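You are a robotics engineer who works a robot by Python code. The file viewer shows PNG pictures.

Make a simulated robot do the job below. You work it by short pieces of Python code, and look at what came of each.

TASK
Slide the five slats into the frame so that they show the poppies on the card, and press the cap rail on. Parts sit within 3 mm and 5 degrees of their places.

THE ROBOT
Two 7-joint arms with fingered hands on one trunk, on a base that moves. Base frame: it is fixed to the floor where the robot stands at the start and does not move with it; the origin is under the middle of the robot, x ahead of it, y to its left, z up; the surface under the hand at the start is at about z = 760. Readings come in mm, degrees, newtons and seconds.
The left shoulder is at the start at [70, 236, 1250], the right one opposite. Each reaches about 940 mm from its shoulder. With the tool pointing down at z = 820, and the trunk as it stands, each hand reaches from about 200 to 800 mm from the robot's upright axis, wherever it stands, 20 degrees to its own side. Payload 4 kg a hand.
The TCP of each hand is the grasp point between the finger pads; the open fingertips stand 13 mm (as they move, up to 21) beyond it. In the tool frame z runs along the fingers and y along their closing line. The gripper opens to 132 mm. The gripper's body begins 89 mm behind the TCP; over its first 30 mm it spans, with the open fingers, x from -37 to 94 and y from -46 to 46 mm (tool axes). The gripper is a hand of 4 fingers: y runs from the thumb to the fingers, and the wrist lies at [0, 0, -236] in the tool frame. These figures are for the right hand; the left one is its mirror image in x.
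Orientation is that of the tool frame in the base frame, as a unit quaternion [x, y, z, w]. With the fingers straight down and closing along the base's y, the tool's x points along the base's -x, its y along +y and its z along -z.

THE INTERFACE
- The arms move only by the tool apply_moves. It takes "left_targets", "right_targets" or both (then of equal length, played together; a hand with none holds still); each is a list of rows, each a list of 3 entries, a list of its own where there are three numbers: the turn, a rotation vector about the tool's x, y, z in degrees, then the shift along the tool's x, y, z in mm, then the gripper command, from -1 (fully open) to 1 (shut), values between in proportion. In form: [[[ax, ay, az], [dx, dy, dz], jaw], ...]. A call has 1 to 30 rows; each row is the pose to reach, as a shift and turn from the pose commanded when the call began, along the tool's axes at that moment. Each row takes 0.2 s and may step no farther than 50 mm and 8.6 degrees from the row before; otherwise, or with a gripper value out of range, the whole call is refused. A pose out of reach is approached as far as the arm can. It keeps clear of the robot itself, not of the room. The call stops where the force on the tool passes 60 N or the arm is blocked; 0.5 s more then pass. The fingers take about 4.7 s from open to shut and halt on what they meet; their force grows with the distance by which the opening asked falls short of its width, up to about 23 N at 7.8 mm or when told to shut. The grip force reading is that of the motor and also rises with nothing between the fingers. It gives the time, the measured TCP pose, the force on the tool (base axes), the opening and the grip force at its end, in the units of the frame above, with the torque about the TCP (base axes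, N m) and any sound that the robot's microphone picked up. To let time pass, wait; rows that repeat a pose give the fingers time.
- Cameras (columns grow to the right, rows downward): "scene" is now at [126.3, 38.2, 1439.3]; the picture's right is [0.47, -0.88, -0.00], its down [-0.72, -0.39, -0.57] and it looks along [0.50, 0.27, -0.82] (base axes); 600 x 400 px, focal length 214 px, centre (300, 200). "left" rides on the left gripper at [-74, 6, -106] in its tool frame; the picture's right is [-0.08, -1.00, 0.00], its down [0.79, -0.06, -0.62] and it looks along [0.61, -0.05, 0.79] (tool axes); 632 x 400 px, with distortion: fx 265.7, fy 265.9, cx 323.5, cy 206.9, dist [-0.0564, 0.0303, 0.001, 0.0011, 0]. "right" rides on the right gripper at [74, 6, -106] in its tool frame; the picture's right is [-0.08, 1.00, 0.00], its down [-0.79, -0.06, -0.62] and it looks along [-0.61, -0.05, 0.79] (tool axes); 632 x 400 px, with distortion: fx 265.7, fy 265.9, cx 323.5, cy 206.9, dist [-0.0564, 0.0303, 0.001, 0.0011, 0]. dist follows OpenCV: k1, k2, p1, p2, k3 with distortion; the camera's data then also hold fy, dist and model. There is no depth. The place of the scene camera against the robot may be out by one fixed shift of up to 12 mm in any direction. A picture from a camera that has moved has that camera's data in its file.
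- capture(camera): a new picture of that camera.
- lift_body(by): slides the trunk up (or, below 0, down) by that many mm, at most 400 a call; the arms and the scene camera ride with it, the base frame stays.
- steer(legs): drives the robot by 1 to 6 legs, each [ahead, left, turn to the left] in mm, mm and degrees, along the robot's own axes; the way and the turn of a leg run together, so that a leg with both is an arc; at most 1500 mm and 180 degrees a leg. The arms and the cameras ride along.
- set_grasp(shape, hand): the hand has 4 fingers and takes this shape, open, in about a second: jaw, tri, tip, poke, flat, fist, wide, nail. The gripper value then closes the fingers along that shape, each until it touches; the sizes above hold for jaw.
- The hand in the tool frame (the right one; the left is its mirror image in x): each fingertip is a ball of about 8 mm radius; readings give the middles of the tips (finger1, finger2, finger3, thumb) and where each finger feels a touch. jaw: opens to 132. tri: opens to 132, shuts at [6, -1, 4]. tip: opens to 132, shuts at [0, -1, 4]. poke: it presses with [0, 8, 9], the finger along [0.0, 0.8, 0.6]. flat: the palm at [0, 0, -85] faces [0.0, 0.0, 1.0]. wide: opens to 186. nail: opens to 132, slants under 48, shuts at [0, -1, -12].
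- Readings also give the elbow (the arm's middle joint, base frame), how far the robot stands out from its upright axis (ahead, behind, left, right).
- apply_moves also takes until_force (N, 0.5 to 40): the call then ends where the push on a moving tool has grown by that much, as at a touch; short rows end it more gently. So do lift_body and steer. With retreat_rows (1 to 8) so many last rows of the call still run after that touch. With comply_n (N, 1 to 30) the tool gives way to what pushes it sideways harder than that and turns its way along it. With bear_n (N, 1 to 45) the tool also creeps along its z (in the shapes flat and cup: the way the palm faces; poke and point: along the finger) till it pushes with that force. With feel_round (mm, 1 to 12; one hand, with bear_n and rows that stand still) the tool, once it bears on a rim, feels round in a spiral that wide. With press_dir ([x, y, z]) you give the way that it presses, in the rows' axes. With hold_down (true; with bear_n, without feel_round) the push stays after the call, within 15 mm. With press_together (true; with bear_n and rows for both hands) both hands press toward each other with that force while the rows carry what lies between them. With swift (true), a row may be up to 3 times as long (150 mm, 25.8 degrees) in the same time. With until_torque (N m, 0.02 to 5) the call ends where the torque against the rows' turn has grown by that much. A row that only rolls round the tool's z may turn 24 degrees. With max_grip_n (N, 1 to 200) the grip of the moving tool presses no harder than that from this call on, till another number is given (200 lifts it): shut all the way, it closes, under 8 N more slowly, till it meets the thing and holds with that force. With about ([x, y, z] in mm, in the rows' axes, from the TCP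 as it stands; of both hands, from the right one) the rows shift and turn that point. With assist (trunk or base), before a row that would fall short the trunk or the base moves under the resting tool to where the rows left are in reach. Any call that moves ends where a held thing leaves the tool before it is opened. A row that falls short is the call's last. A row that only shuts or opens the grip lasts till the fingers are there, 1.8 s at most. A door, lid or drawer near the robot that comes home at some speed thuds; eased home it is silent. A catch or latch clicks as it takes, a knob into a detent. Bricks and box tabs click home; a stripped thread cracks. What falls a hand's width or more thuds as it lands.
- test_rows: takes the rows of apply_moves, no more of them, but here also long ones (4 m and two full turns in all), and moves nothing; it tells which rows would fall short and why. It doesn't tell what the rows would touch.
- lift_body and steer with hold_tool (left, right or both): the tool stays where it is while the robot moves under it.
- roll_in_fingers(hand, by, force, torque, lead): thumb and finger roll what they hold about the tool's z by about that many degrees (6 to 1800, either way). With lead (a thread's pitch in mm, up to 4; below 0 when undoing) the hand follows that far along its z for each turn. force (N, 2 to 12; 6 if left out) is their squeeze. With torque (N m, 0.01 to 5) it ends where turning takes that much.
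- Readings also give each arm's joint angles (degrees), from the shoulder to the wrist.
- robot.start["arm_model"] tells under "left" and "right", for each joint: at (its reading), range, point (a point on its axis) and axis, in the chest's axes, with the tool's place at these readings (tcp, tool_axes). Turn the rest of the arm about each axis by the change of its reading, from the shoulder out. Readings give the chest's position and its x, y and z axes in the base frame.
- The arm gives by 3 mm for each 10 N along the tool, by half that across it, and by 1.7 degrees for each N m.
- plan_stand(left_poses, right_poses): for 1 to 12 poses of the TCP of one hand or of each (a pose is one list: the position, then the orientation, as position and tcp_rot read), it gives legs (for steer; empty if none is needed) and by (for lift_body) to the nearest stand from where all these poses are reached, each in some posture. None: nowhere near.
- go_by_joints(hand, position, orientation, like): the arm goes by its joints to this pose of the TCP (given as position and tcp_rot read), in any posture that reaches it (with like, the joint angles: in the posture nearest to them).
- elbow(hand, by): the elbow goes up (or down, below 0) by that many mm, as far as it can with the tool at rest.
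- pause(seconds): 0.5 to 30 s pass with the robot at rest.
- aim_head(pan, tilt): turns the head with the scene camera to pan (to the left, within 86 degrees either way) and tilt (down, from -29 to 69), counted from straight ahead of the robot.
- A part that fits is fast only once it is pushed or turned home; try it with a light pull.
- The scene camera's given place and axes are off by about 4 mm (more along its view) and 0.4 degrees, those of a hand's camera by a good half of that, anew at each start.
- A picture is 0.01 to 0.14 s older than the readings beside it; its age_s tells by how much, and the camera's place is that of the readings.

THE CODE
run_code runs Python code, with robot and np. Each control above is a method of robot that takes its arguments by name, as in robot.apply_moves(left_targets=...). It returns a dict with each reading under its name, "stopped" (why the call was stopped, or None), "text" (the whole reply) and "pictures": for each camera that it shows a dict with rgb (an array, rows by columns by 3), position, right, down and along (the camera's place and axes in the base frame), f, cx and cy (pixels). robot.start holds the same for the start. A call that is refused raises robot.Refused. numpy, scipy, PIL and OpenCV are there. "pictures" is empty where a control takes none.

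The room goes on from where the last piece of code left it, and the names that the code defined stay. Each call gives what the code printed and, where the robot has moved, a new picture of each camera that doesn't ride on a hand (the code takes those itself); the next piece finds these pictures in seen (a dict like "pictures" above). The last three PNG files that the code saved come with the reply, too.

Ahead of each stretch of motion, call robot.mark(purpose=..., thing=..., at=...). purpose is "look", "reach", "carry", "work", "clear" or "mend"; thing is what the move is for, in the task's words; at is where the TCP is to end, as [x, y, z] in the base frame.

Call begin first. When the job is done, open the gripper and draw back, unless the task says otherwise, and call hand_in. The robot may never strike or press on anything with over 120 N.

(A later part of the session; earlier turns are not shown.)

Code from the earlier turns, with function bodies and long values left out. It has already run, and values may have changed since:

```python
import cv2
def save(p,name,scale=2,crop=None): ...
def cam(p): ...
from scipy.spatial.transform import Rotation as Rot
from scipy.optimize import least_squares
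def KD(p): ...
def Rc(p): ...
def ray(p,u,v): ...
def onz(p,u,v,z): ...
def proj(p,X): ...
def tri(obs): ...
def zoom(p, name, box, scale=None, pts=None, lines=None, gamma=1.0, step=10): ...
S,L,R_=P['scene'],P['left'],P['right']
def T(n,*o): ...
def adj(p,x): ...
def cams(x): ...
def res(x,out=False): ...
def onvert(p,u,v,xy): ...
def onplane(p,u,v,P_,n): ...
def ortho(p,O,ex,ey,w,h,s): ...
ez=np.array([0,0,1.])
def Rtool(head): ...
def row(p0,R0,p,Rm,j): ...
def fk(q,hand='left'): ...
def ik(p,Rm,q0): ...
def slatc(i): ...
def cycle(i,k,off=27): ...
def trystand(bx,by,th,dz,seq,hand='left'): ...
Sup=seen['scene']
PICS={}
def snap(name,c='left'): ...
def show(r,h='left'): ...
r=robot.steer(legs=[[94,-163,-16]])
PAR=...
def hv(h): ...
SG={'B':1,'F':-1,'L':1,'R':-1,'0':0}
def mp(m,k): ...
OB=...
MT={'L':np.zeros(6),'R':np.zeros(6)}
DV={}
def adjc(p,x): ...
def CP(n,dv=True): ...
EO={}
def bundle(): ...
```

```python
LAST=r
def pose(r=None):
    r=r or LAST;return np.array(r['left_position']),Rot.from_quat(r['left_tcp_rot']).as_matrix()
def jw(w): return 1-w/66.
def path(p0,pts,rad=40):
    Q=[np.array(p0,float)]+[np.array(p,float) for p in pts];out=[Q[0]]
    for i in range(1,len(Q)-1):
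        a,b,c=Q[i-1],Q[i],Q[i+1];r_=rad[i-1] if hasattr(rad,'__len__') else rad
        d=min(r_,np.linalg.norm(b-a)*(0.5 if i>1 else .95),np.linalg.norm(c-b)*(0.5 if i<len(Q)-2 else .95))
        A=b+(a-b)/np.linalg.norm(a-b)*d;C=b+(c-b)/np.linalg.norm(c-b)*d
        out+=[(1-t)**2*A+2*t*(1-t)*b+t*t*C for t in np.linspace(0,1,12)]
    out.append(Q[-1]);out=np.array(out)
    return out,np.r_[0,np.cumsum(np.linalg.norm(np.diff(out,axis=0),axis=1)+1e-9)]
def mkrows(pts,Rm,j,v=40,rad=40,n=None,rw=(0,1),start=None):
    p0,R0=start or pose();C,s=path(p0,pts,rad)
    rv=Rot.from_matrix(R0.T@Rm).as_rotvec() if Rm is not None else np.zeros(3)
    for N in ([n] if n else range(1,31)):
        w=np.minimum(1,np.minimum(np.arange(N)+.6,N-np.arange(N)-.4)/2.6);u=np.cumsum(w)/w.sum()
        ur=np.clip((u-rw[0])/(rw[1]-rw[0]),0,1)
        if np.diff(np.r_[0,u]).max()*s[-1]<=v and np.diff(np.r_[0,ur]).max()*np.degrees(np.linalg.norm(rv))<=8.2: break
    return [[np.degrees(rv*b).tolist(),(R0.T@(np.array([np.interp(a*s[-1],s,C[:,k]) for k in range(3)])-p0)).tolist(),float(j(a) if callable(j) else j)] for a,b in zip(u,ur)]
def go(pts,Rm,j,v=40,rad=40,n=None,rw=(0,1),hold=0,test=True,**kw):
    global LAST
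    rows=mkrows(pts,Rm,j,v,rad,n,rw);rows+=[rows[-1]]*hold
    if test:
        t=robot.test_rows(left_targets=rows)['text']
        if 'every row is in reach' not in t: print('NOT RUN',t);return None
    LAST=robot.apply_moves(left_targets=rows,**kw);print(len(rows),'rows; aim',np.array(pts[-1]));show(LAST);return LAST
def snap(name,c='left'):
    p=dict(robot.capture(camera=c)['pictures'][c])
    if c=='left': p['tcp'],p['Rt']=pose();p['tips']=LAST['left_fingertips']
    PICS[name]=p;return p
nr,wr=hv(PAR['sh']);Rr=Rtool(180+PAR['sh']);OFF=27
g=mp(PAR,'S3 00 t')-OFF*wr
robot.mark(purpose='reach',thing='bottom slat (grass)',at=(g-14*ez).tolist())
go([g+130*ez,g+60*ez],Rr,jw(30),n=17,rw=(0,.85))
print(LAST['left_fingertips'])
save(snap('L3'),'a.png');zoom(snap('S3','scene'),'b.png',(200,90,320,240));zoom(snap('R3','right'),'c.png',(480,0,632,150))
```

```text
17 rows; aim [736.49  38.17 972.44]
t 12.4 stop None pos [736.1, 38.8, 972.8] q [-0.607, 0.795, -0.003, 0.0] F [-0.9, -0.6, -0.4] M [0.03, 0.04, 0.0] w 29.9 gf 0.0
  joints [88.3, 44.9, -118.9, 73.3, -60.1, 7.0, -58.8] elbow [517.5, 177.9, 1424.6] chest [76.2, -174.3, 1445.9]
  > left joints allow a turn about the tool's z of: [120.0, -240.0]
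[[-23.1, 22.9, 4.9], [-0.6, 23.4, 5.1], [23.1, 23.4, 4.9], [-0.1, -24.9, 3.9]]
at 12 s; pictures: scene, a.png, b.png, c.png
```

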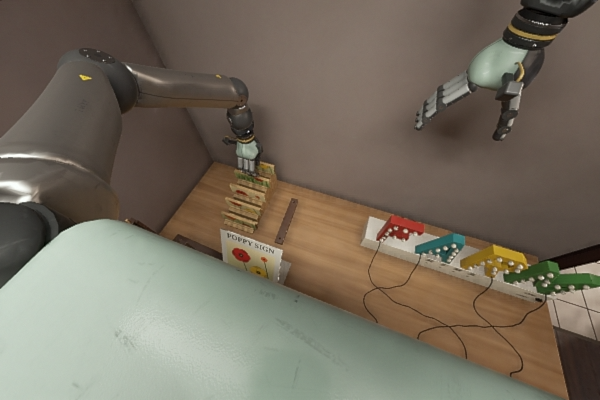

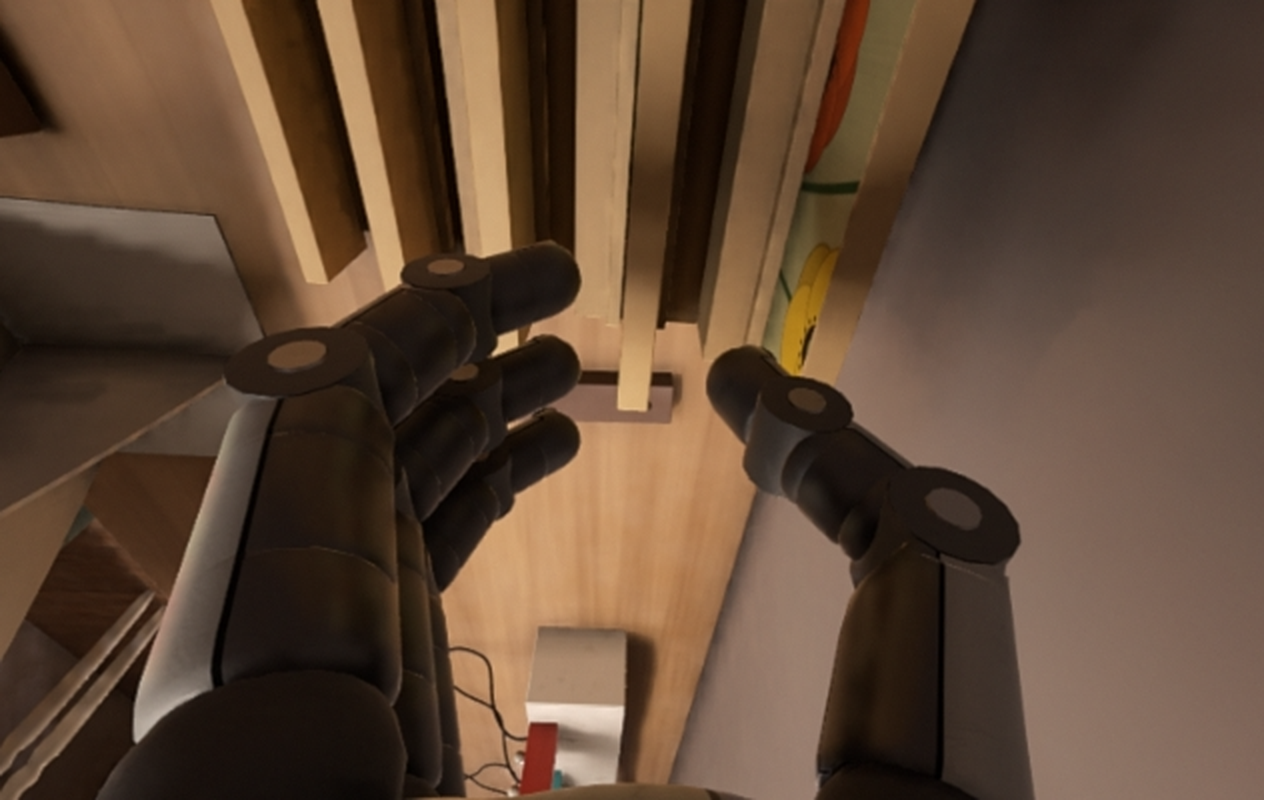

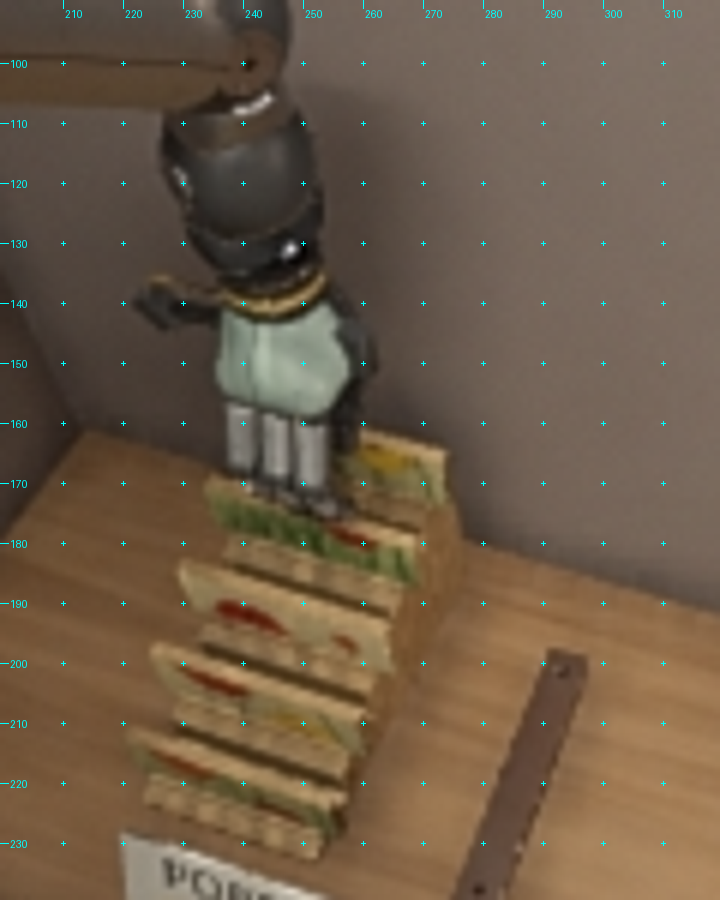

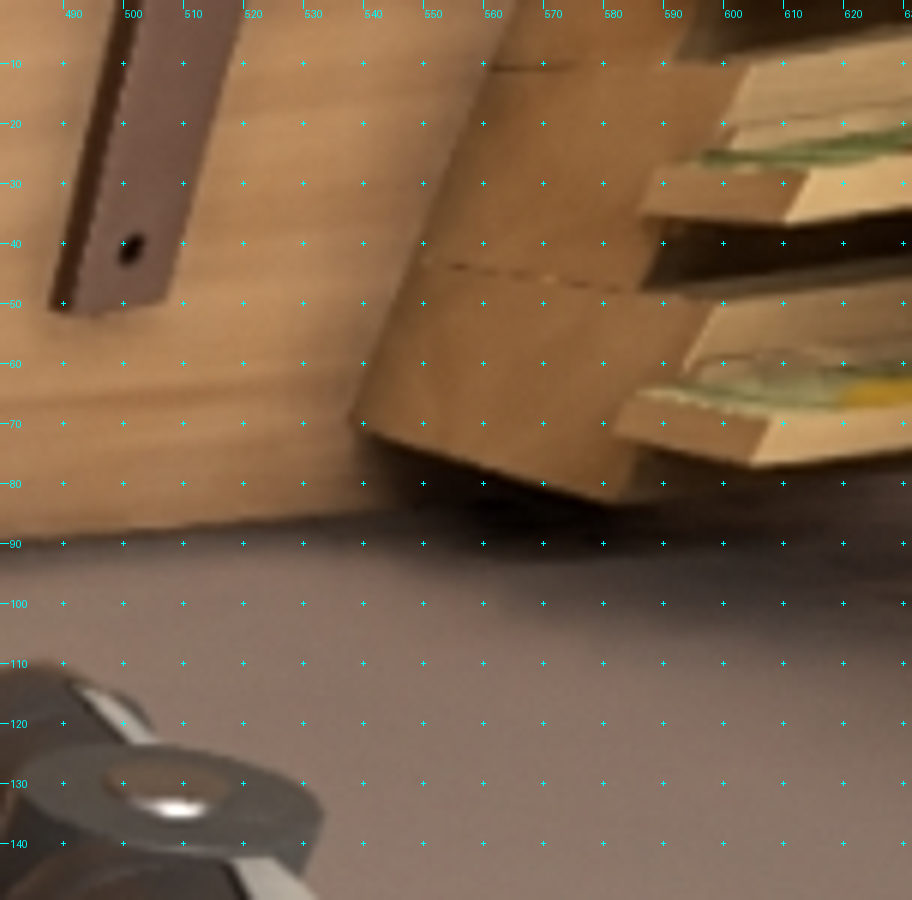

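```python
def toolcam(n):
    c=CP(n,False);p=PICS[n];q=dict(c)
    q['position']=p['Rt'].T@(c['position']-p['tcp']);q['right'],q['down'],q['along']=(p['Rt'].T@Rc(c)).T;return q
tc=toolcam('L3');print(tc['position'],Rc(tc).T)
for nm,uv,x in [('DIP',(403.5,199),-9),('PIP',(476.5,253.5),-11),('PIPout',(509,265),-11),('DIPout',(426,204),-9),('fDIP',(222.5,133),-32),('fPIP',(148.5,176.5),-34),('fPIPout',(112,188),-34)]:
    print(nm,onplane(tc,*uv,[x,0,0],np.array([1.,0,0])))
def slatlines(i):
    k=lambda s:mp(PAR,'S%d %s'%(i,s))
    return [(k('FL t'),k('FR t')),(k('BL t'),k('BR t')),(k('FR t'),k('BR t')),(k('FL t'),k('BL t')),(k('BR t'),k('BR b'))]
zoom(CP('L3'),'a.png',(90,0,500,280),scale=3,lines=sum([slatlines(i) for i in range(5)],[]),pts=[PICS['L3']['tcp']+PICS['L3']['Rt']@np.array(t) for t in PICS['L3']['tips']],gamma=.7,step=20)
zoom(CP('L3'),'b.png',(240,100,420,260),pts=[PICS['L3']['tcp']+PICS['L3']['Rt']@np.array(t) for t in PICS['L3']['tips']],gamma=.7)
```

```text
[ -72.07    5.15 -103.38] [[-0.08 -1.   -0.  ]
 [ 0.78 -0.07 -0.62]
 [ 0.62 -0.05  0.79]]
DIP [ -9.   -33.92 -13.8 ]
PIP [-11.   -50.72 -44.83]
PIPout [-11.   -59.72 -49.11]
DIPout [ -9.   -42.96 -16.25]
fDIP [-32.    38.06 -13.19]
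fPIP [-34.    46.33 -46.96]
fPIPout [-34.    51.87 -52.76]
at 12 s; pictures: a.png, b.png
```

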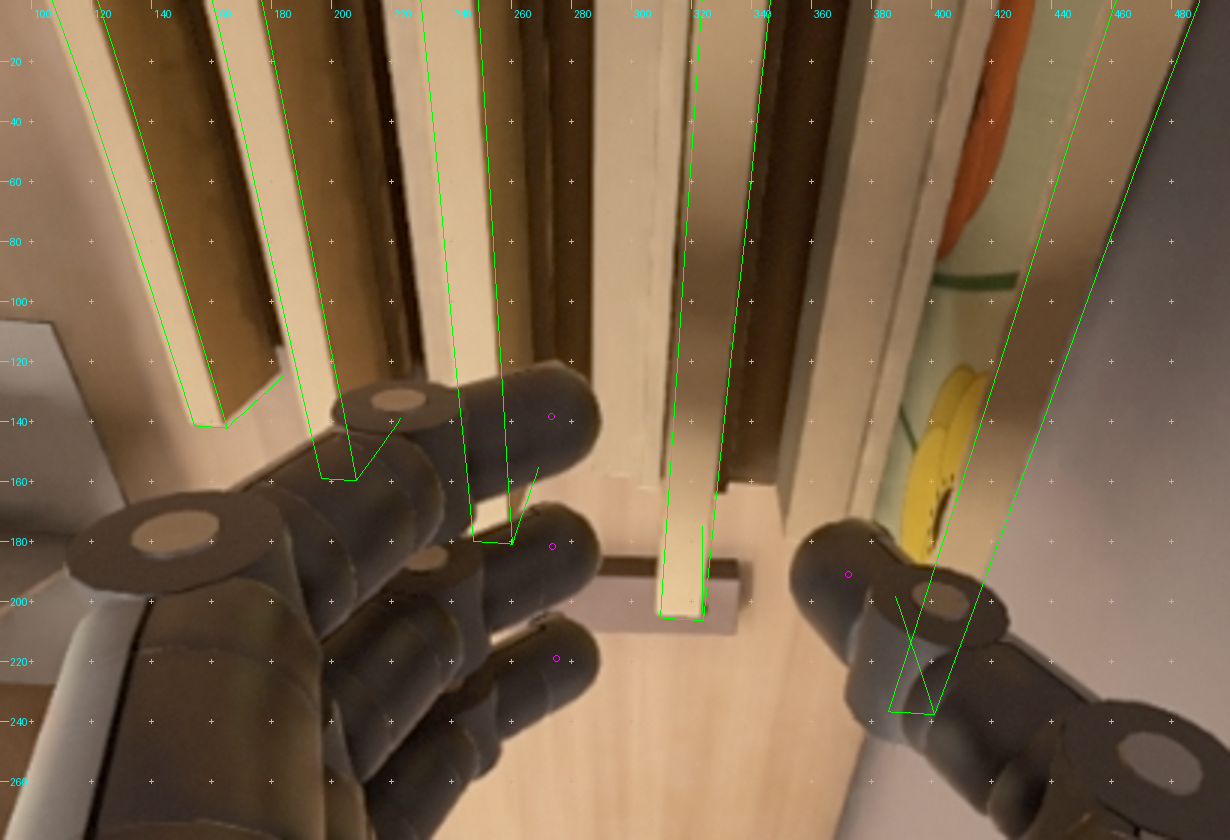

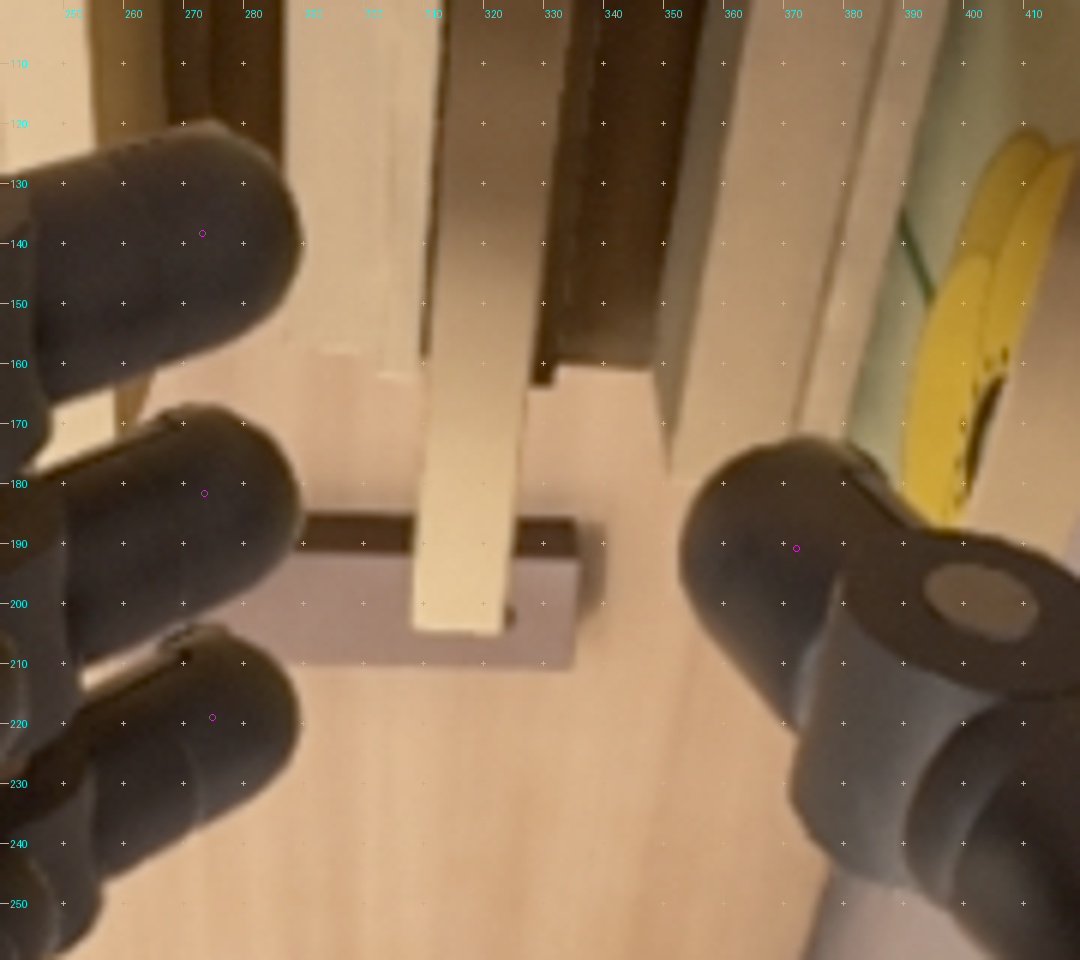

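```python
from scipy.ndimage import map_coordinates,gaussian_filter1d
def edge(c,A,B,t0=0,t1=1,N=12,W=2.5,minc=4,mask=None):
    img=c['rgb'].astype(float);out=[]
    for t in np.linspace(t0,t1,N):
        q=proj(c,[A+(B-A)*t,A+(B-A)*(t+.01)]);d=q[1]-q[0];d/=np.linalg.norm(d);nn=np.array([-d[1],d[0]]);q=q[0]
        if not(4<q[0]<img.shape[1]-5 and 4<q[1]<img.shape[0]-5): continue
        if mask is not None and not mask(*q): continue
        s=np.arange(-W-2,W+2.01,.1)
        G=q+s[:,None,None]*nn+np.arange(-1.5,1.6,.75)[None,:,None]*d
        pr=np.stack([map_coordinates(img[...,k],[G[...,1],G[...,0]],order=1).mean(1) for k in range(3)],1)
        gr=np.linalg.norm(gaussian_filter1d(pr,6,axis=0,order=1),axis=1)*10
        ok=np.where(abs(s)<=W)[0];i=ok[np.argmax(gr[ok])]
        if i in(ok[0],ok[-1]) or gr[i]<minc: continue
        out.append(np.r_[q+s[i]*nn,s[i],t])
    out=np.array(out)
    if len(out)<2: return None
    if len(out)>4:
        from scipy.stats import theilslopes
        k=theilslopes(out[:,2],out[:,3])[0];e=out[:,2]-k*out[:,3];out=out[abs(e-np.median(e))<.5]
    return out if len(out)>=2 else None
def addE(n,specs,**kw):
    c=CP(n);EO[n]=[]
    for a,b,t0,t1 in specs:
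        e=edge(c,mp(PAR,a),mp(PAR,b),t0,t1,**kw)
        if e is None: print(a,b,'none');continue
        print(a,'|',b,len(e),e[[0,-1],2]);EO[n].append((a,b,e[:,:2].copy(),5))
addE('L3',[('S0 FL t','S0 FR t',.25,.95),('S0 BL t','S0 BR t',.25,.95),('S1 FL t','S1 FR t',.25,.8),('S1 BL t','S1 BR t',.25,.75),('S2 BL t','S2 BR t',.25,.65),('S3 FL t','S3 FR t',.4,.97),('S3 BL t','S3 BR t',.25,.97),('S4 BL t','S4 BR t',.25,.75),('S4 FL t','S4 FR t',.4,.75),('S3 FR t','S3 BR t',.25,.75)])
OB['L3']={'S3 FR t':(308,204.3),'S3 BR t':(323,205.3),'S0 FR t':(153.2,141),'S0 BR t':(163.8,141.5),'C BL cl cz':(335.8,192.6),'C BR cl cz':(334.7,210.8),'C BL cl z0':(335.4,185.6)}
bundle()
c=CP('L3');s3=mp(PAR,'S3 00 t')
for uv in [(363,110),(351.5,177)]:
    X_=onz(c,*uv,s3[2]-20);print('step edge',(X_-s3)@nr,(X_-s3)@wr)
print('table back edge',onz(c,335,390,760)@nr,onz(c,372,262,760)@nr,'S4',mp(PAR,'S4 00 t')@nr)
```

```text
S0 FL t | S0 FR t 10 [2.1 1.5]
S0 BL t | S0 BR t 11 [2.1 1.2]
S1 FL t | S1 FR t 11 [2.3 1.5]
S1 BL t | S1 BR t 11 [1.6 1.3]
S2 BL t | S2 BR t 12 [2.1 1.5]
S3 FL t | S3 FR t 8 [1.7 1.6]
S3 BL t | S3 BR t 10 [0.9 1.1]
S4 BL t | S4 BR t 9 [1.9 0.6]
S4 FL t | S4 FR t 6 [1.5 1.8]
S3 FR t | S3 BR t 12 [-1. -1.]
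L0 rms 0.4 dv [ 0.36 -0.22  0.37  0.01  0.   -0.06] [('F BR bd bl zb', array([0.1, 1.2])), ('F FL bd bl zb', array([-0.3,  1.1]))]
L1 rms 0.31 dv [-0.15  0.2  -0.52  0.01  0.06 -0.01] []
L2 rms 0.3 dv [-0.1   0.16  0.1   0.01 -0.03 -0.  ] [('F BR bd bl z0', array([-0. , -1.1]))]
L3 rms 0.22 dv [ 0.03 -0.03  0.12 -0.05 -0.01  0.07] []
L3 edges [ 0.01  0.07  0.18 -0.13  0.03  0.08 -0.19 -0.07  0.1  -0.03] dv [ 0.03 -0.03  0.12 -0.05 -0.01  0.07]
R0 rms 0.29 dv [ 0.11  0.04  0.01 -0.02  0.02  0.02] []
Ls 164.71(0.3), Ts 11.44(0.1), Hs 46.79(1.1), sz 822.67(1.7), sdz 29.97(0.2), sh -15.45(0.2), fx 405.38(0.9), fy 252.51(0.8), fh -17.71(0.2), zb 797.46(1.9), zt 1048.55(1.6), a 75.76(0.3), b 102.14(0.4), c 14.68(0.3), g 8.11(0.4), d 83.45(0.4), bl 121.63(0.4), bd 63.31(0.4), e 93.70(0.3), ph 15.47(0.5), z0 761.61(1.9), cx 615.94(0.8), cy -93.48(0.7), ch -12.47(0.2), cz 778.39(1.8), cl 112.12(0.3), cw 16.35(0.2), ce 93.71(0.3), sx0 584.32(0.6), sy0 108.17(0.6), sh0 -0.02(0.2), sx1 636.96(0.6), sy1 93.63(0.6), sh1 0.10(0.2), sx2 689.92(0.6), sy2 79.00(0.6), sh2 -0.03(0.2), sx3 742.89(0.6), sy3 64.52(0.6), sh3 -0.01(0.2), sx4 795.75(0.6), sy4 50.14(0.7), sh4 -0.04(0.2)
{'L': array([ 1.08,  1.01,  1.95, -0.09,  0.25, -0.1 ]), 'R': array([ 0.99,  0.36,  0.09, -0.25,  0.23,  0.19])} [0.56 1.02 1.26 0.09 0.09 0.1 ]
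step edge 27.46257190254498 -12.872345151483444
step edge 27.59603455687666 -67.19378268910009
table back edge 825.0112627174502 815.4051898597932 S4 753.8047743174188
at 12 s; pictures: none, as the robot has not moved
```

```python
def Rlean(h,phi): return Rtool(180+h)@Rot.from_euler('x',phi,degrees=True).as_matrix()
PHI=10;Rp=Rlean(PAR['sh'],PHI);print(Rp[:,2])
nr,wr=hv(PAR['sh']);MID=np.array([0,-.4,4.5])
def gpos(i): return mp(PAR,'S%d 00 t'%i)-OFF*wr-14*ez-Rp@MID
g=gpos(3)
robot.mark(purpose='reach',thing='bottom slat (grass)',at=g.tolist())
go([g+25*ez-2*nr,g],Rp,jw(22),v=8,rad=15,rw=(0,.6),until_force=4)
print(LAST['left_fingertips'])
snap('L4');zoom(CP('L4'),'a.png',(90,0,600,400),scale=2,lines=sum([slatlines(i) for i in range(5)],[]),gamma=.7,step=20)
```

```text
[ 0.17 -0.05 -0.98]
12 rows; aim [734.56  38.81 902.93]
t 15.9 stop None pos [732.8, 40.1, 902.3] q [-0.603, 0.793, -0.067, 0.052] F [-0.9, -0.1, -0.6] M [-0.02, -0.01, -0.01] w 22.4 gf 0.1
  joints [79.4, 48.1, -118.6, 77.0, -44.5, -4.5, -58.9] elbow [504.6, 198.2, 1383.8] chest [76.1, -174.2, 1445.9]
  > left joints allow a turn about the tool's z of: [120.0, -360.0]
[[-23.0, 19.7, 5.2], [0.3, 18.5, 6.3], [22.7, 19.1, 6.4], [-0.1, -21.2, 3.0]]
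at 16 s; pictures: scene, a.png
```

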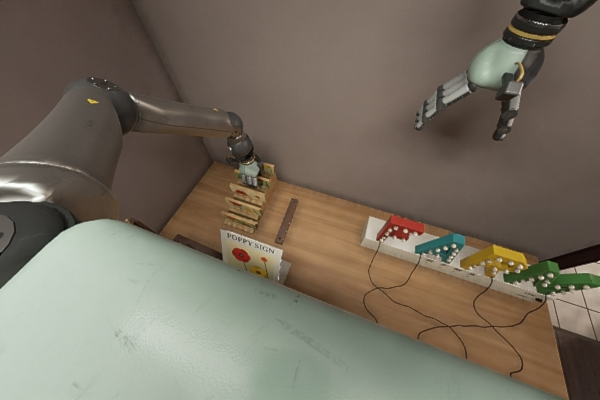

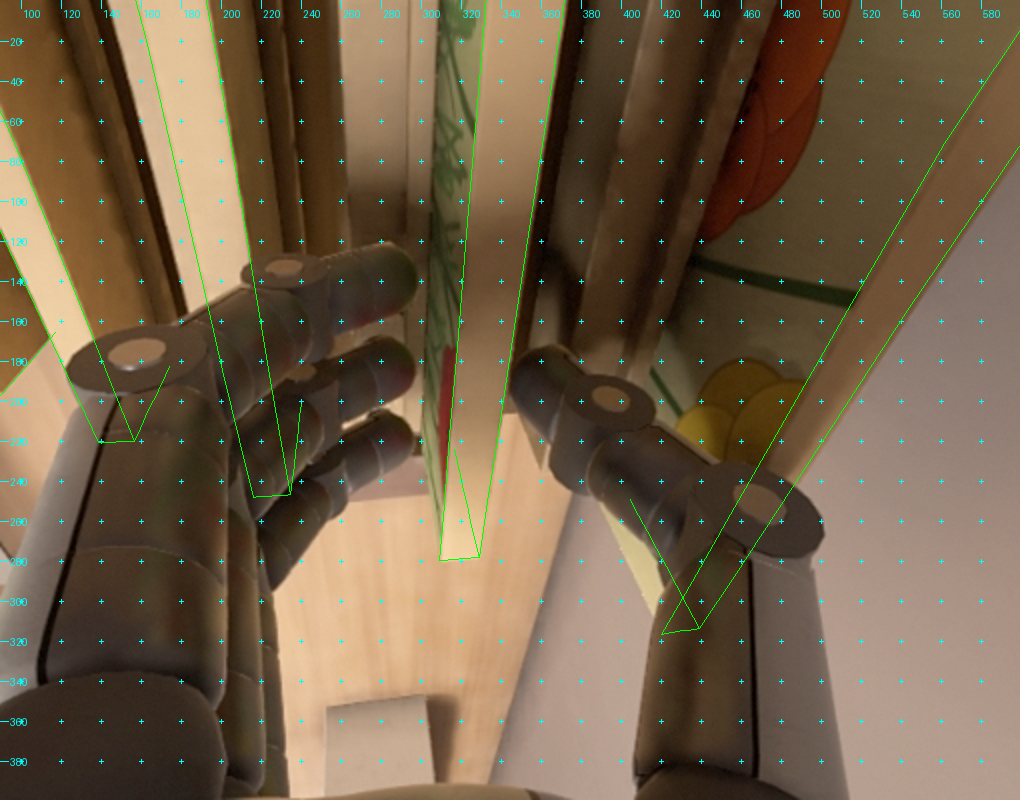

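```python
p,Rm=pose()
go([p+1.5*nr],None,1,n=1,hold=3,max_grip_n=12)
print(LAST['left_fingertips'])
snap('L5');zoom(CP('L5'),'a.png',(200,0,520,330),scale=3,lines=sum([slatlines(i) for i in range(5)],[]),gamma=.7,step=20)
```

```text
4 rows; aim [734.25  39.7  902.3 ]
t 17.1 stop None pos [733.3, 39.0, 900.3] q [-0.603, 0.793, -0.066, 0.052] F [-1.7, 0.2, -0.5] M [0.03, 0.03, -0.03] w 7.2 gf 12.3
  joints [79.3, 47.9, -118.6, 76.5, -44.5, -4.2, -58.9] elbow [504.6, 195.4, 1384.4] chest [76.0, -174.1, 1445.8]
  > left_mean force: [-0.51, -0.01, 0.29]
  > left_touch: [[-23.1, 4.5, 7.1], [0.3, 5.2, 6.8], [23.6, 5.2, 7.7], [0.3, -8.7, 3.6]]
  > left joints allow a turn about the tool's z of: [120.0, -360.0]
[[-23.4, 11.7, 6.0], [0.2, 11.7, 6.1], [22.4, 11.5, 5.9], [0.5, -14.8, 4.3]]
at 17 s; pictures: scene, a.png
```

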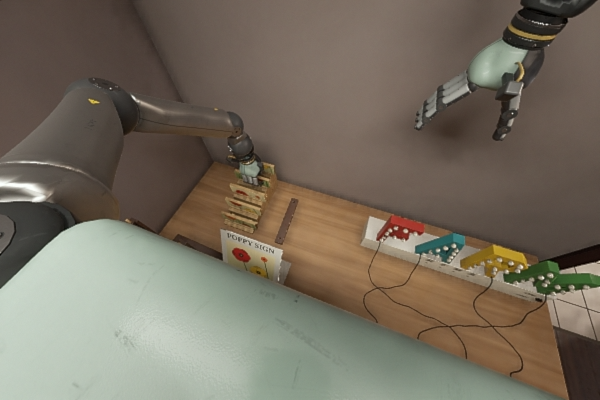

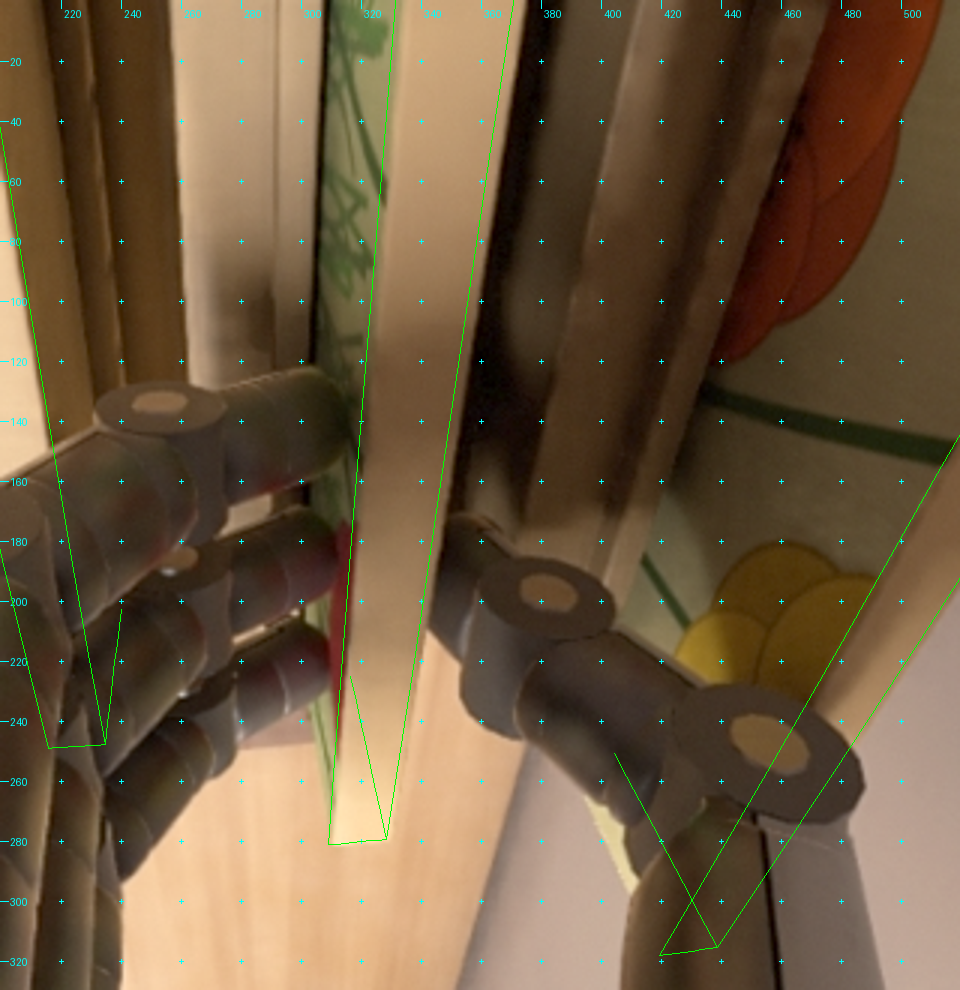

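```python
p,Rm=pose()
HT=Rm.T@(mp(PAR,'S3 00 t')-p);print('slat top centre in tool',HT)
nf,wf=hv(PAR['fh']);Rf=Rlean(PAR['fh'],PHI)
def fpos(zbot): return np.array([PAR['fx'],PAR['fy'],zbot+50])-Rf@HT
h=fpos(PAR['zt']+25)+15*nf
robot.mark(purpose='carry',thing='bottom slat (grass)',at=fpos(PAR['zb']).tolist())
go([p+100*ez-3*nr,h+110*nf+5*ez,h],Rf,1,v=36,rad=[60,80],rw=(.15,.9))
snap('L6');save(PICS['L6'],'a.png')
```

```text
slat top centre in tool [-27.19  -4.43 -11.62]
16 rows; aim [ 409.16  222.76 1111.34]
t 20.8 stop None pos [410.4, 222.4, 1112.4] q [-0.59, 0.803, -0.072, 0.051] F [-0.2, 0.2, -2.1] M [-0.01, 0.02, 0.01] w 6.5 gf 12.5
  joints [80.4, 126.8, -91.3, 143.1, -69.9, -6.0, -76.5] elbow [110.3, 369.1, 1476.8] chest [74.6, -173.4, 1445.1]
  > left_touch: [[-23.5, 5.1, 5.8], [-0.6, 5.0, 6.4], [23.0, 4.4, 6.7], [-0.1, -7.4, 3.1]]
  > left joints allow a turn about the tool's z of: [90.0, -250.0]
at 21 s; pictures: scene, a.png
```

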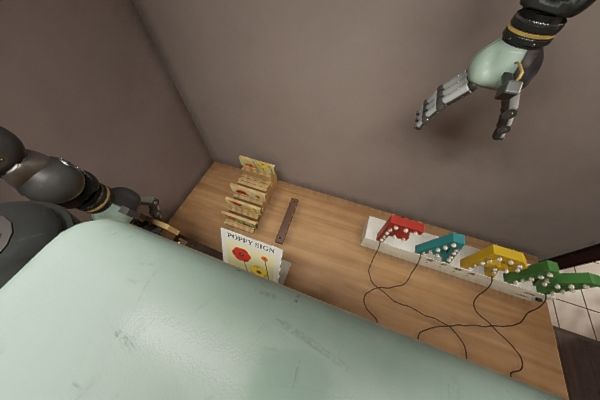

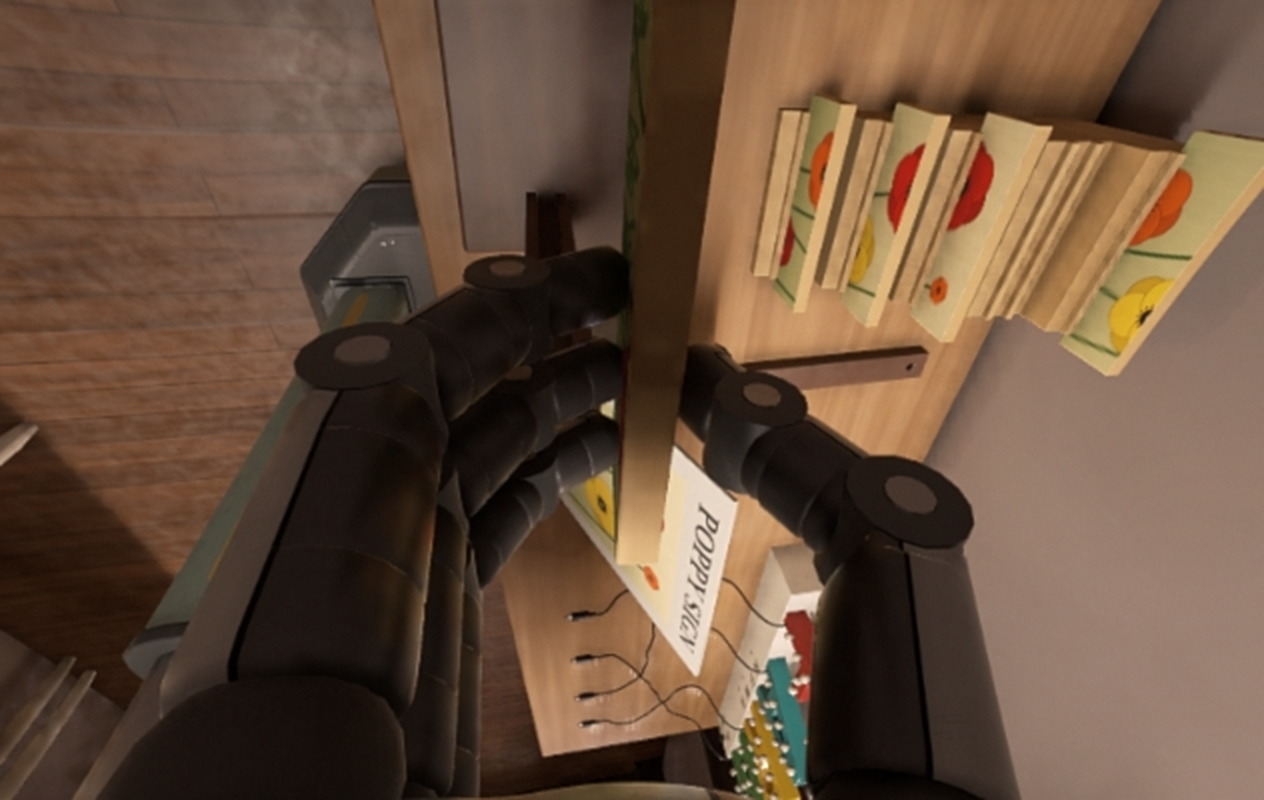

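```python
def framelines():
    k=lambda s:mp(PAR,'F '+s);Ls=[]
    for s in 'LR':
        ring=['B%s c a','B%s c b','F%s c b','F%s c a','F%s g a','F%s g d','B%s g d','B%s g a']
        ring=[x%s for x in ring]
        for i in range(8): Ls.append((k(ring[i]+' zt'),k(ring[(i+1)%8]+' zt')))
        for i in (0,3,4,7): Ls.append((k(ring[i]+' zt'),k(ring[i]+' zb')))
        Ls.append((k('0%s c e zt'%s),k('0%s c e zp'%s)))
    r_=['BL','BR','FR','FL']
    for i in range(4): Ls.append((k(r_[i]+' bd bl zb'),k(r_[(i+1)%4]+' bd bl zb')))
    return Ls
snap('L6b')
zoom(CP('L6'),'a.png',(200,0,632,300),scale=3,lines=framelines()+sum([slatlines(i) for i in (0,1,2,4)],[]),gamma=.55,step=20)
zoom(CP('L6'),'b.png',(210,0,390,220),scale=5,gamma=.45)
zoom(CP('L6b'),'c.png',(270,150,370,300),scale=6,gamma=.5)
print(robot.capture(camera='left')['text'])
```

```text
taken
at 21 s; pictures: a.png, b.png, c.png
```

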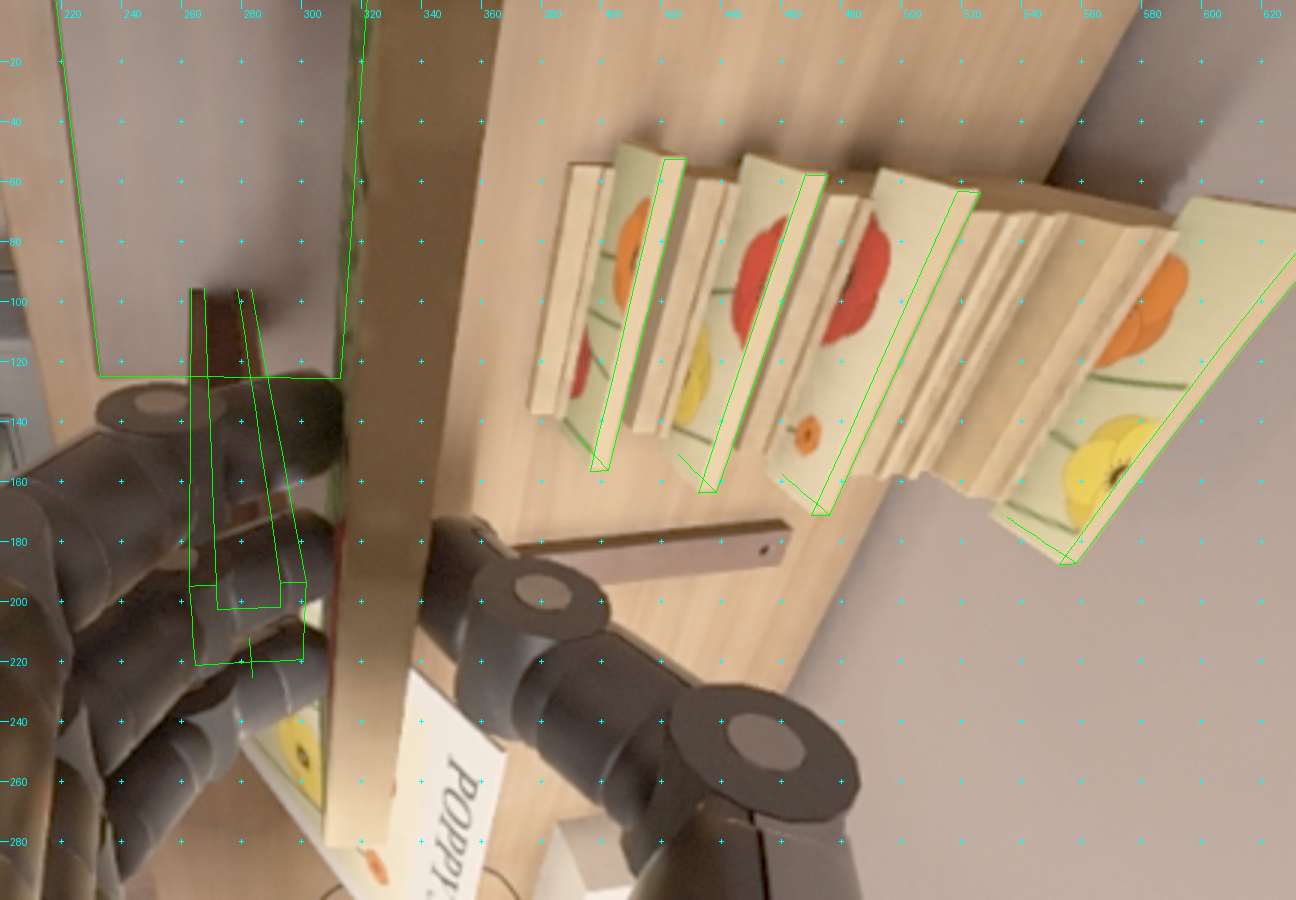

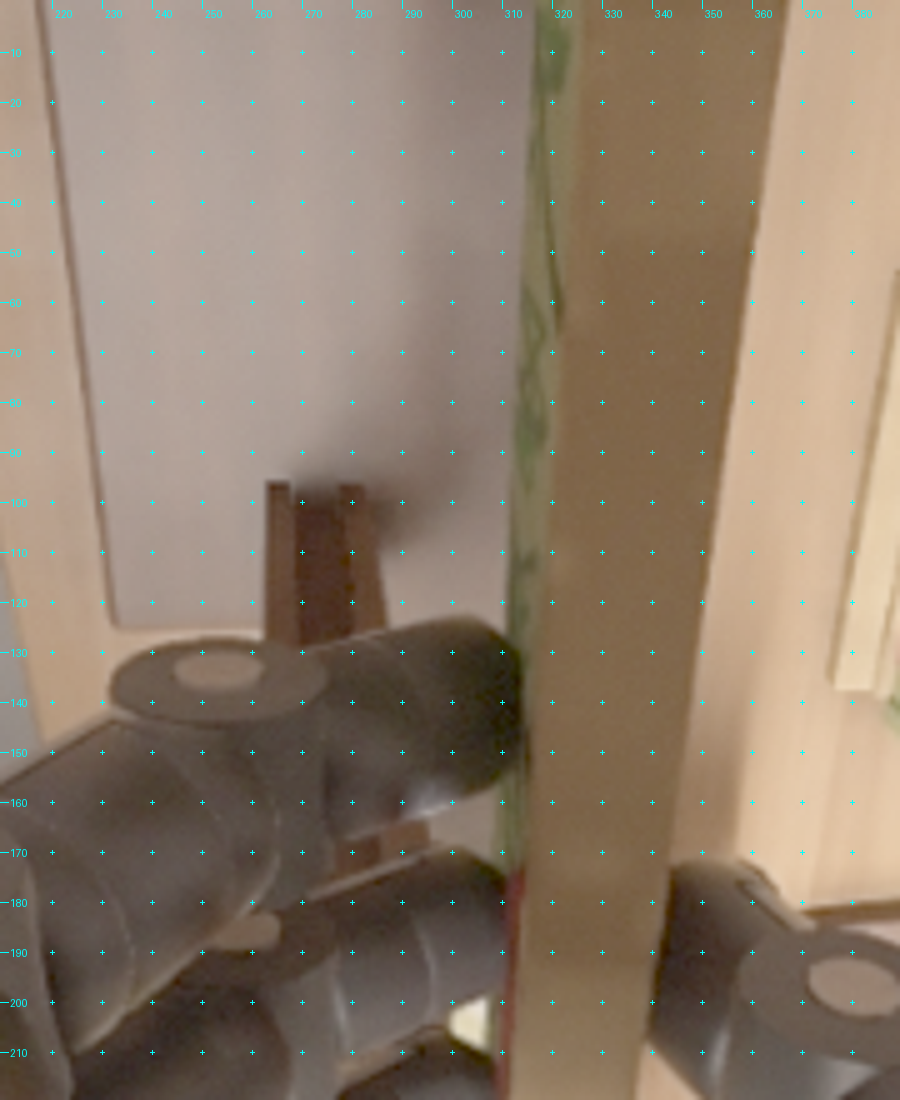

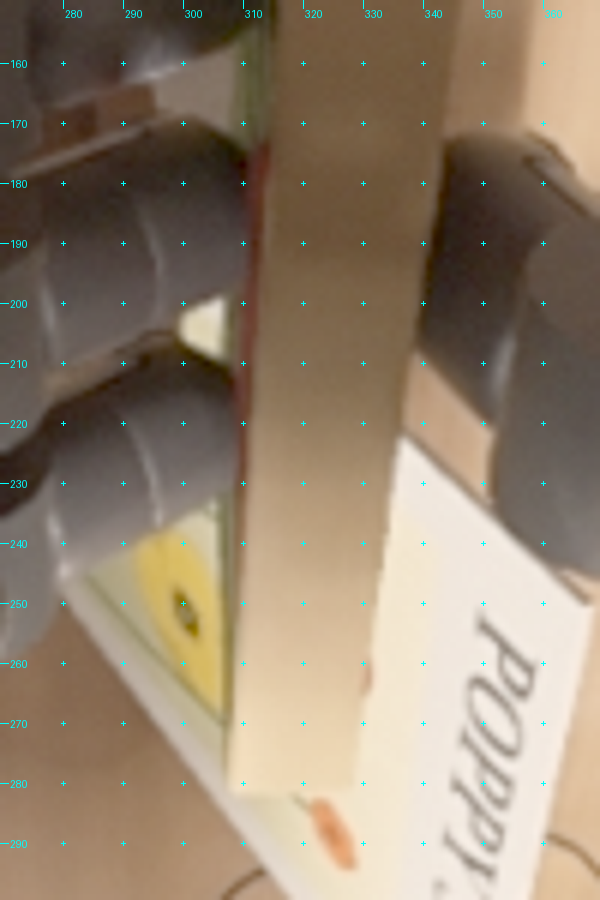

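```python
addE('L4',[('S2 FL t','S2 FR t',.3,.6),('S2 BL t','S2 BR t',.25,.6),('S3 FL t','S3 FR t',.25,.97),('S3 BL t','S3 BR t',.25,.6),('S4 BL t','S4 BR t',.3,.6),('S3 FR t','S3 BR t',.25,.75)])
addE('L6',[('F FR c a zb','F FR c a zt',.05,.4),('F BR c a zb','F BR c a zt',.2,.4),('F FR g a zb','F FR g a zt',.1,.4),('F BR g a zb','F BR g a zt',.1,.4),('F FL bd bl zb','F FR bd bl zb',.4,.95),('F FR bd bl zb','F BR bd bl zb',.05,.33),('S0 BL t','S0 BR t',.05,.95),('S1 BL t','S1 BR t',.05,.95),('S4 BL t','S4 BR t',.2,.95)],W=2,minc=2)
OB['L6']={'F FR c a zb':(262.8,95.8),'F FR g a zb':(267.5,95.8),'F BR g a zb':(277.6,96.1),'F BR c a zb':(282.2,96.1),'S0 FL b':(406,46.7),'S1 FL b':(448,50.7),'S2 FL b':(493,55.7),'S4 FL b':(597,65.3),'S4 FR b':(530,171.3),'S0 BL t':(428,52),'S1 BL t':(474.7,57.7),'S2 BL t':(525.7,63),'S2 BR t':(475.3,170.3),'S1 BR t':(437.7,162.7),'S0 BR t':(402,155.7),'C B0 ce cz':(454.3,183)}
bundle()
def hpt(x,s):  # slat point in tool frame; x = top centre(3), rotvec deg(3)
    v=np.array([-SG[s[1]]*PAR['Ls']/2,-SG[s[0]]*PAR['Ts']/2,50. if s[3]=='b' else 0.])
    return x[:3]+cv2.Rodrigues(np.radians(x[3:6]))[0]@v
def fitheld(n,x0,prior,verbose=True,W=4,bottom=True):
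    c=toolcam(n);x=np.array(x0,float)
    sp=[('FL t','FR t',.23,.55),('FL t','FR t',.66,.95),('BL t','BR t',.23,.6),('BL t','BR t',.8,.97),('FR t','BR t',.2,.8)]+([('FL b','FR b',.24,.62)] if bottom else [])
    for it in range(3):
        E=[]
        for a,b,t0,t1 in sp:
            e=edge(c,hpt(x,a),hpt(x,b),t0,t1,N=16,W=W if it==0 else 2,minc=1.5)
            if e is not None: E.append((a,b,np.c_[cv2.undistortPoints(e[:,:2].reshape(-1,1,2).copy(),*KD(c))[:,0],np.ones(len(e))]))
        def rs(x):
            r=[]
            for a,b,ud in E:
                l=np.cross((hpt(x,a)-c['position'])@Rc(c),(hpt(x,b)-c['position'])@Rc(c));r.append(ud@l/np.hypot(l[0],l[1])*c['f']*3/np.sqrt(len(ud)))
            return np.concatenate(r+[(x-prior)/np.array([.5,3,.5,10,.5,2])])
        f=least_squares(rs,x,loss='soft_l1');x=f.x
    if verbose: print(n,'held',x,'cost',round(f.cost,1),[len(e[2]) for e in E])
    return x
def heldlines(x): return [(hpt(x,a),hpt(x,b)) for a,b in [('FL t','FR t'),('BL t','BR t'),('FR t','BR t'),('FL b','FR b'),('FR t','FR b')]]
def prior_from(n,i):
    p=PICS[n];Rs=Rtool(180+PAR['sh']+PAR['sh%d'%i])
    return np.r_[p['Rt'].T@(mp(PAR,'S%d 00 t'%i)-p['tcp']),np.degrees(Rot.from_matrix(p['Rt'].T@Rs).as_rotvec())]
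pr=prior_from('L5',3);print(pr,prior_from('L4',3))
x5=fitheld('L5',pr,pr,bottom=False)
x6=fitheld('L6',x5+[0,1.2,0,-5,0,-.5],pr)
fitheld('L6b',x6,pr)
zoom(toolcam('L6'),'a.png',(250,0,400,300),scale=3,lines=heldlines(x6),gamma=.55,step=20)
```

```text
S2 FL t | S2 FR t 10 [-1.1 -1.1]
S2 BL t | S2 BR t 8 [-0.3 -0.4]
S3 FL t | S3 FR t 9 [-0.1 -0.5]
S3 BL t | S3 BR t 12 [-1.4 -0.8]
S4 BL t | S4 BR t 5 [-2.3 -1.9]
S3 FR t | S3 BR t 12 [0.4 0.5]
F FR c a zb | F FR c a zt 12 [0.7 0.8]
F BR c a zb | F BR c a zt 11 [0.  0.9]
F FR g a zb | F FR g a zt 12 [-0.6 -0.2]
F BR g a zb | F BR g a zt 10 [1.4 1.8]
F FL bd bl zb | F FR bd bl zb 9 [1.8 1.7]
F FR bd bl zb | F BR bd bl zb 4 [1.2 0.7]
S0 BL t | S0 BR t 12 [0.5 0.5]
S1 BL t | S1 BR t 12 [0.2 0.4]
S4 BL t | S4 BR t 12 [0.1 0.1]
L0 rms 0.44 dv [ 0.36 -0.25  0.35 -0.    0.   -0.11] [('F BR bd bl zb', array([0.5, 1. ])), ('F FL bd bl zb', array([-0.4,  1.6]))]
L1 rms 0.35 dv [-0.18  0.37 -0.59  0.01  0.07 -0.06] [('F FL bd bl zb', array([-0.4,  1.1]))]
L2 rms 0.31 dv [-0.04  0.18  0.04  0.03 -0.01 -0.03] [('F BR bd bl z0', array([ 0. , -1.2]))]
L3 rms 0.21 dv [ 0.01  0.09 -0.08 -0.03  0.02  0.13] []
L3 edges [ 0.04  0.11  0.19 -0.11  0.03 -0.01 -0.28 -0.01  0.18 -0.06] dv [ 0.01  0.09 -0.08 -0.03  0.02  0.13]
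L4 edges [-0.44  0.33  0.47 -0.28 -0.05  0.  ] dv [-0.08 -0.12  0.12  0.   -0.06 -0.06]
L6 rms 0.3 dv [ 0.06 -0.17  0.23 -0.02 -0.    0.18] []
L6 edges [-0.05 -0.04 -0.3   0.13  0.27  0.36 -0.04 -0.19 -0.12] dv [ 0.06 -0.17  0.23 -0.02 -0.    0.18]
R0 rms 0.29 dv [ 0.12  0.05 -0.   -0.02  0.02  0.01] []
Ls 164.62(0.3), Ts 11.46(0.1), Hs 48.56(0.4), sz 822.02(1.4), sdz 30.15(0.1), sh -15.43(0.2), fx 404.75(0.6), fy 252.48(0.6), fh -17.61(0.1), zb 797.05(1.6), zt 1047.85(1.4), a 75.78(0.2), b 102.19(0.3), c 14.76(0.1), g 7.23(0.2), d 83.64(0.3), bl 121.96(0.3), bd 64.09(0.3), e 93.79(0.3), ph 15.55(0.5), z0 761.02(1.6), cx 616.08(0.6), cy -93.67(0.6), ch -12.47(0.1), cz 777.79(1.5), cl 112.20(0.3), cw 16.36(0.2), ce 93.78(0.3), sx0 584.32(0.5), sy0 108.24(0.5), sh0 -0.02(0.2), sx1 637.03(0.4), sy1 93.65(0.5), sh1 0.09(0.2), sx2 690.04(0.4), sy2 79.00(0.5), sh2 -0.02(0.2), sx3 742.95(0.5), sy3 64.51(0.5), sh3 -0.03(0.2), sx4 795.78(0.5), sy4 49.91(0.6), sh4 -0.01(0.2)
{'L': array([ 1.06,  0.86,  2.17, -0.08,  0.26, -0.1 ]), 'R': array([ 1.19,  0.47, -0.02, -0.24,  0.19,  0.15])} [0.48 0.98 1.08 0.08 0.08 0.09]
[-27.2   -4.48 -11.52  -9.64   0.16  -0.04] [-26.25  -4.93  -9.44  -9.73   0.09  -0.04]
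L5 held [-27.14  -5.3  -11.77  -4.63   0.13  -0.  ] cost 2.9 [13, 13, 16, 10, 16]
L6 held [-27.15  -2.94 -11.51  -0.9    0.37  -0.29] cost 2.1 [7, 16, 16, 13, 15]
L6b held [-27.24  -2.59 -12.42  -0.64  -0.14  -0.63] cost 8.7 [5, 16, 15, 13, 13, 6]
at 21 s; pictures: a.png
```

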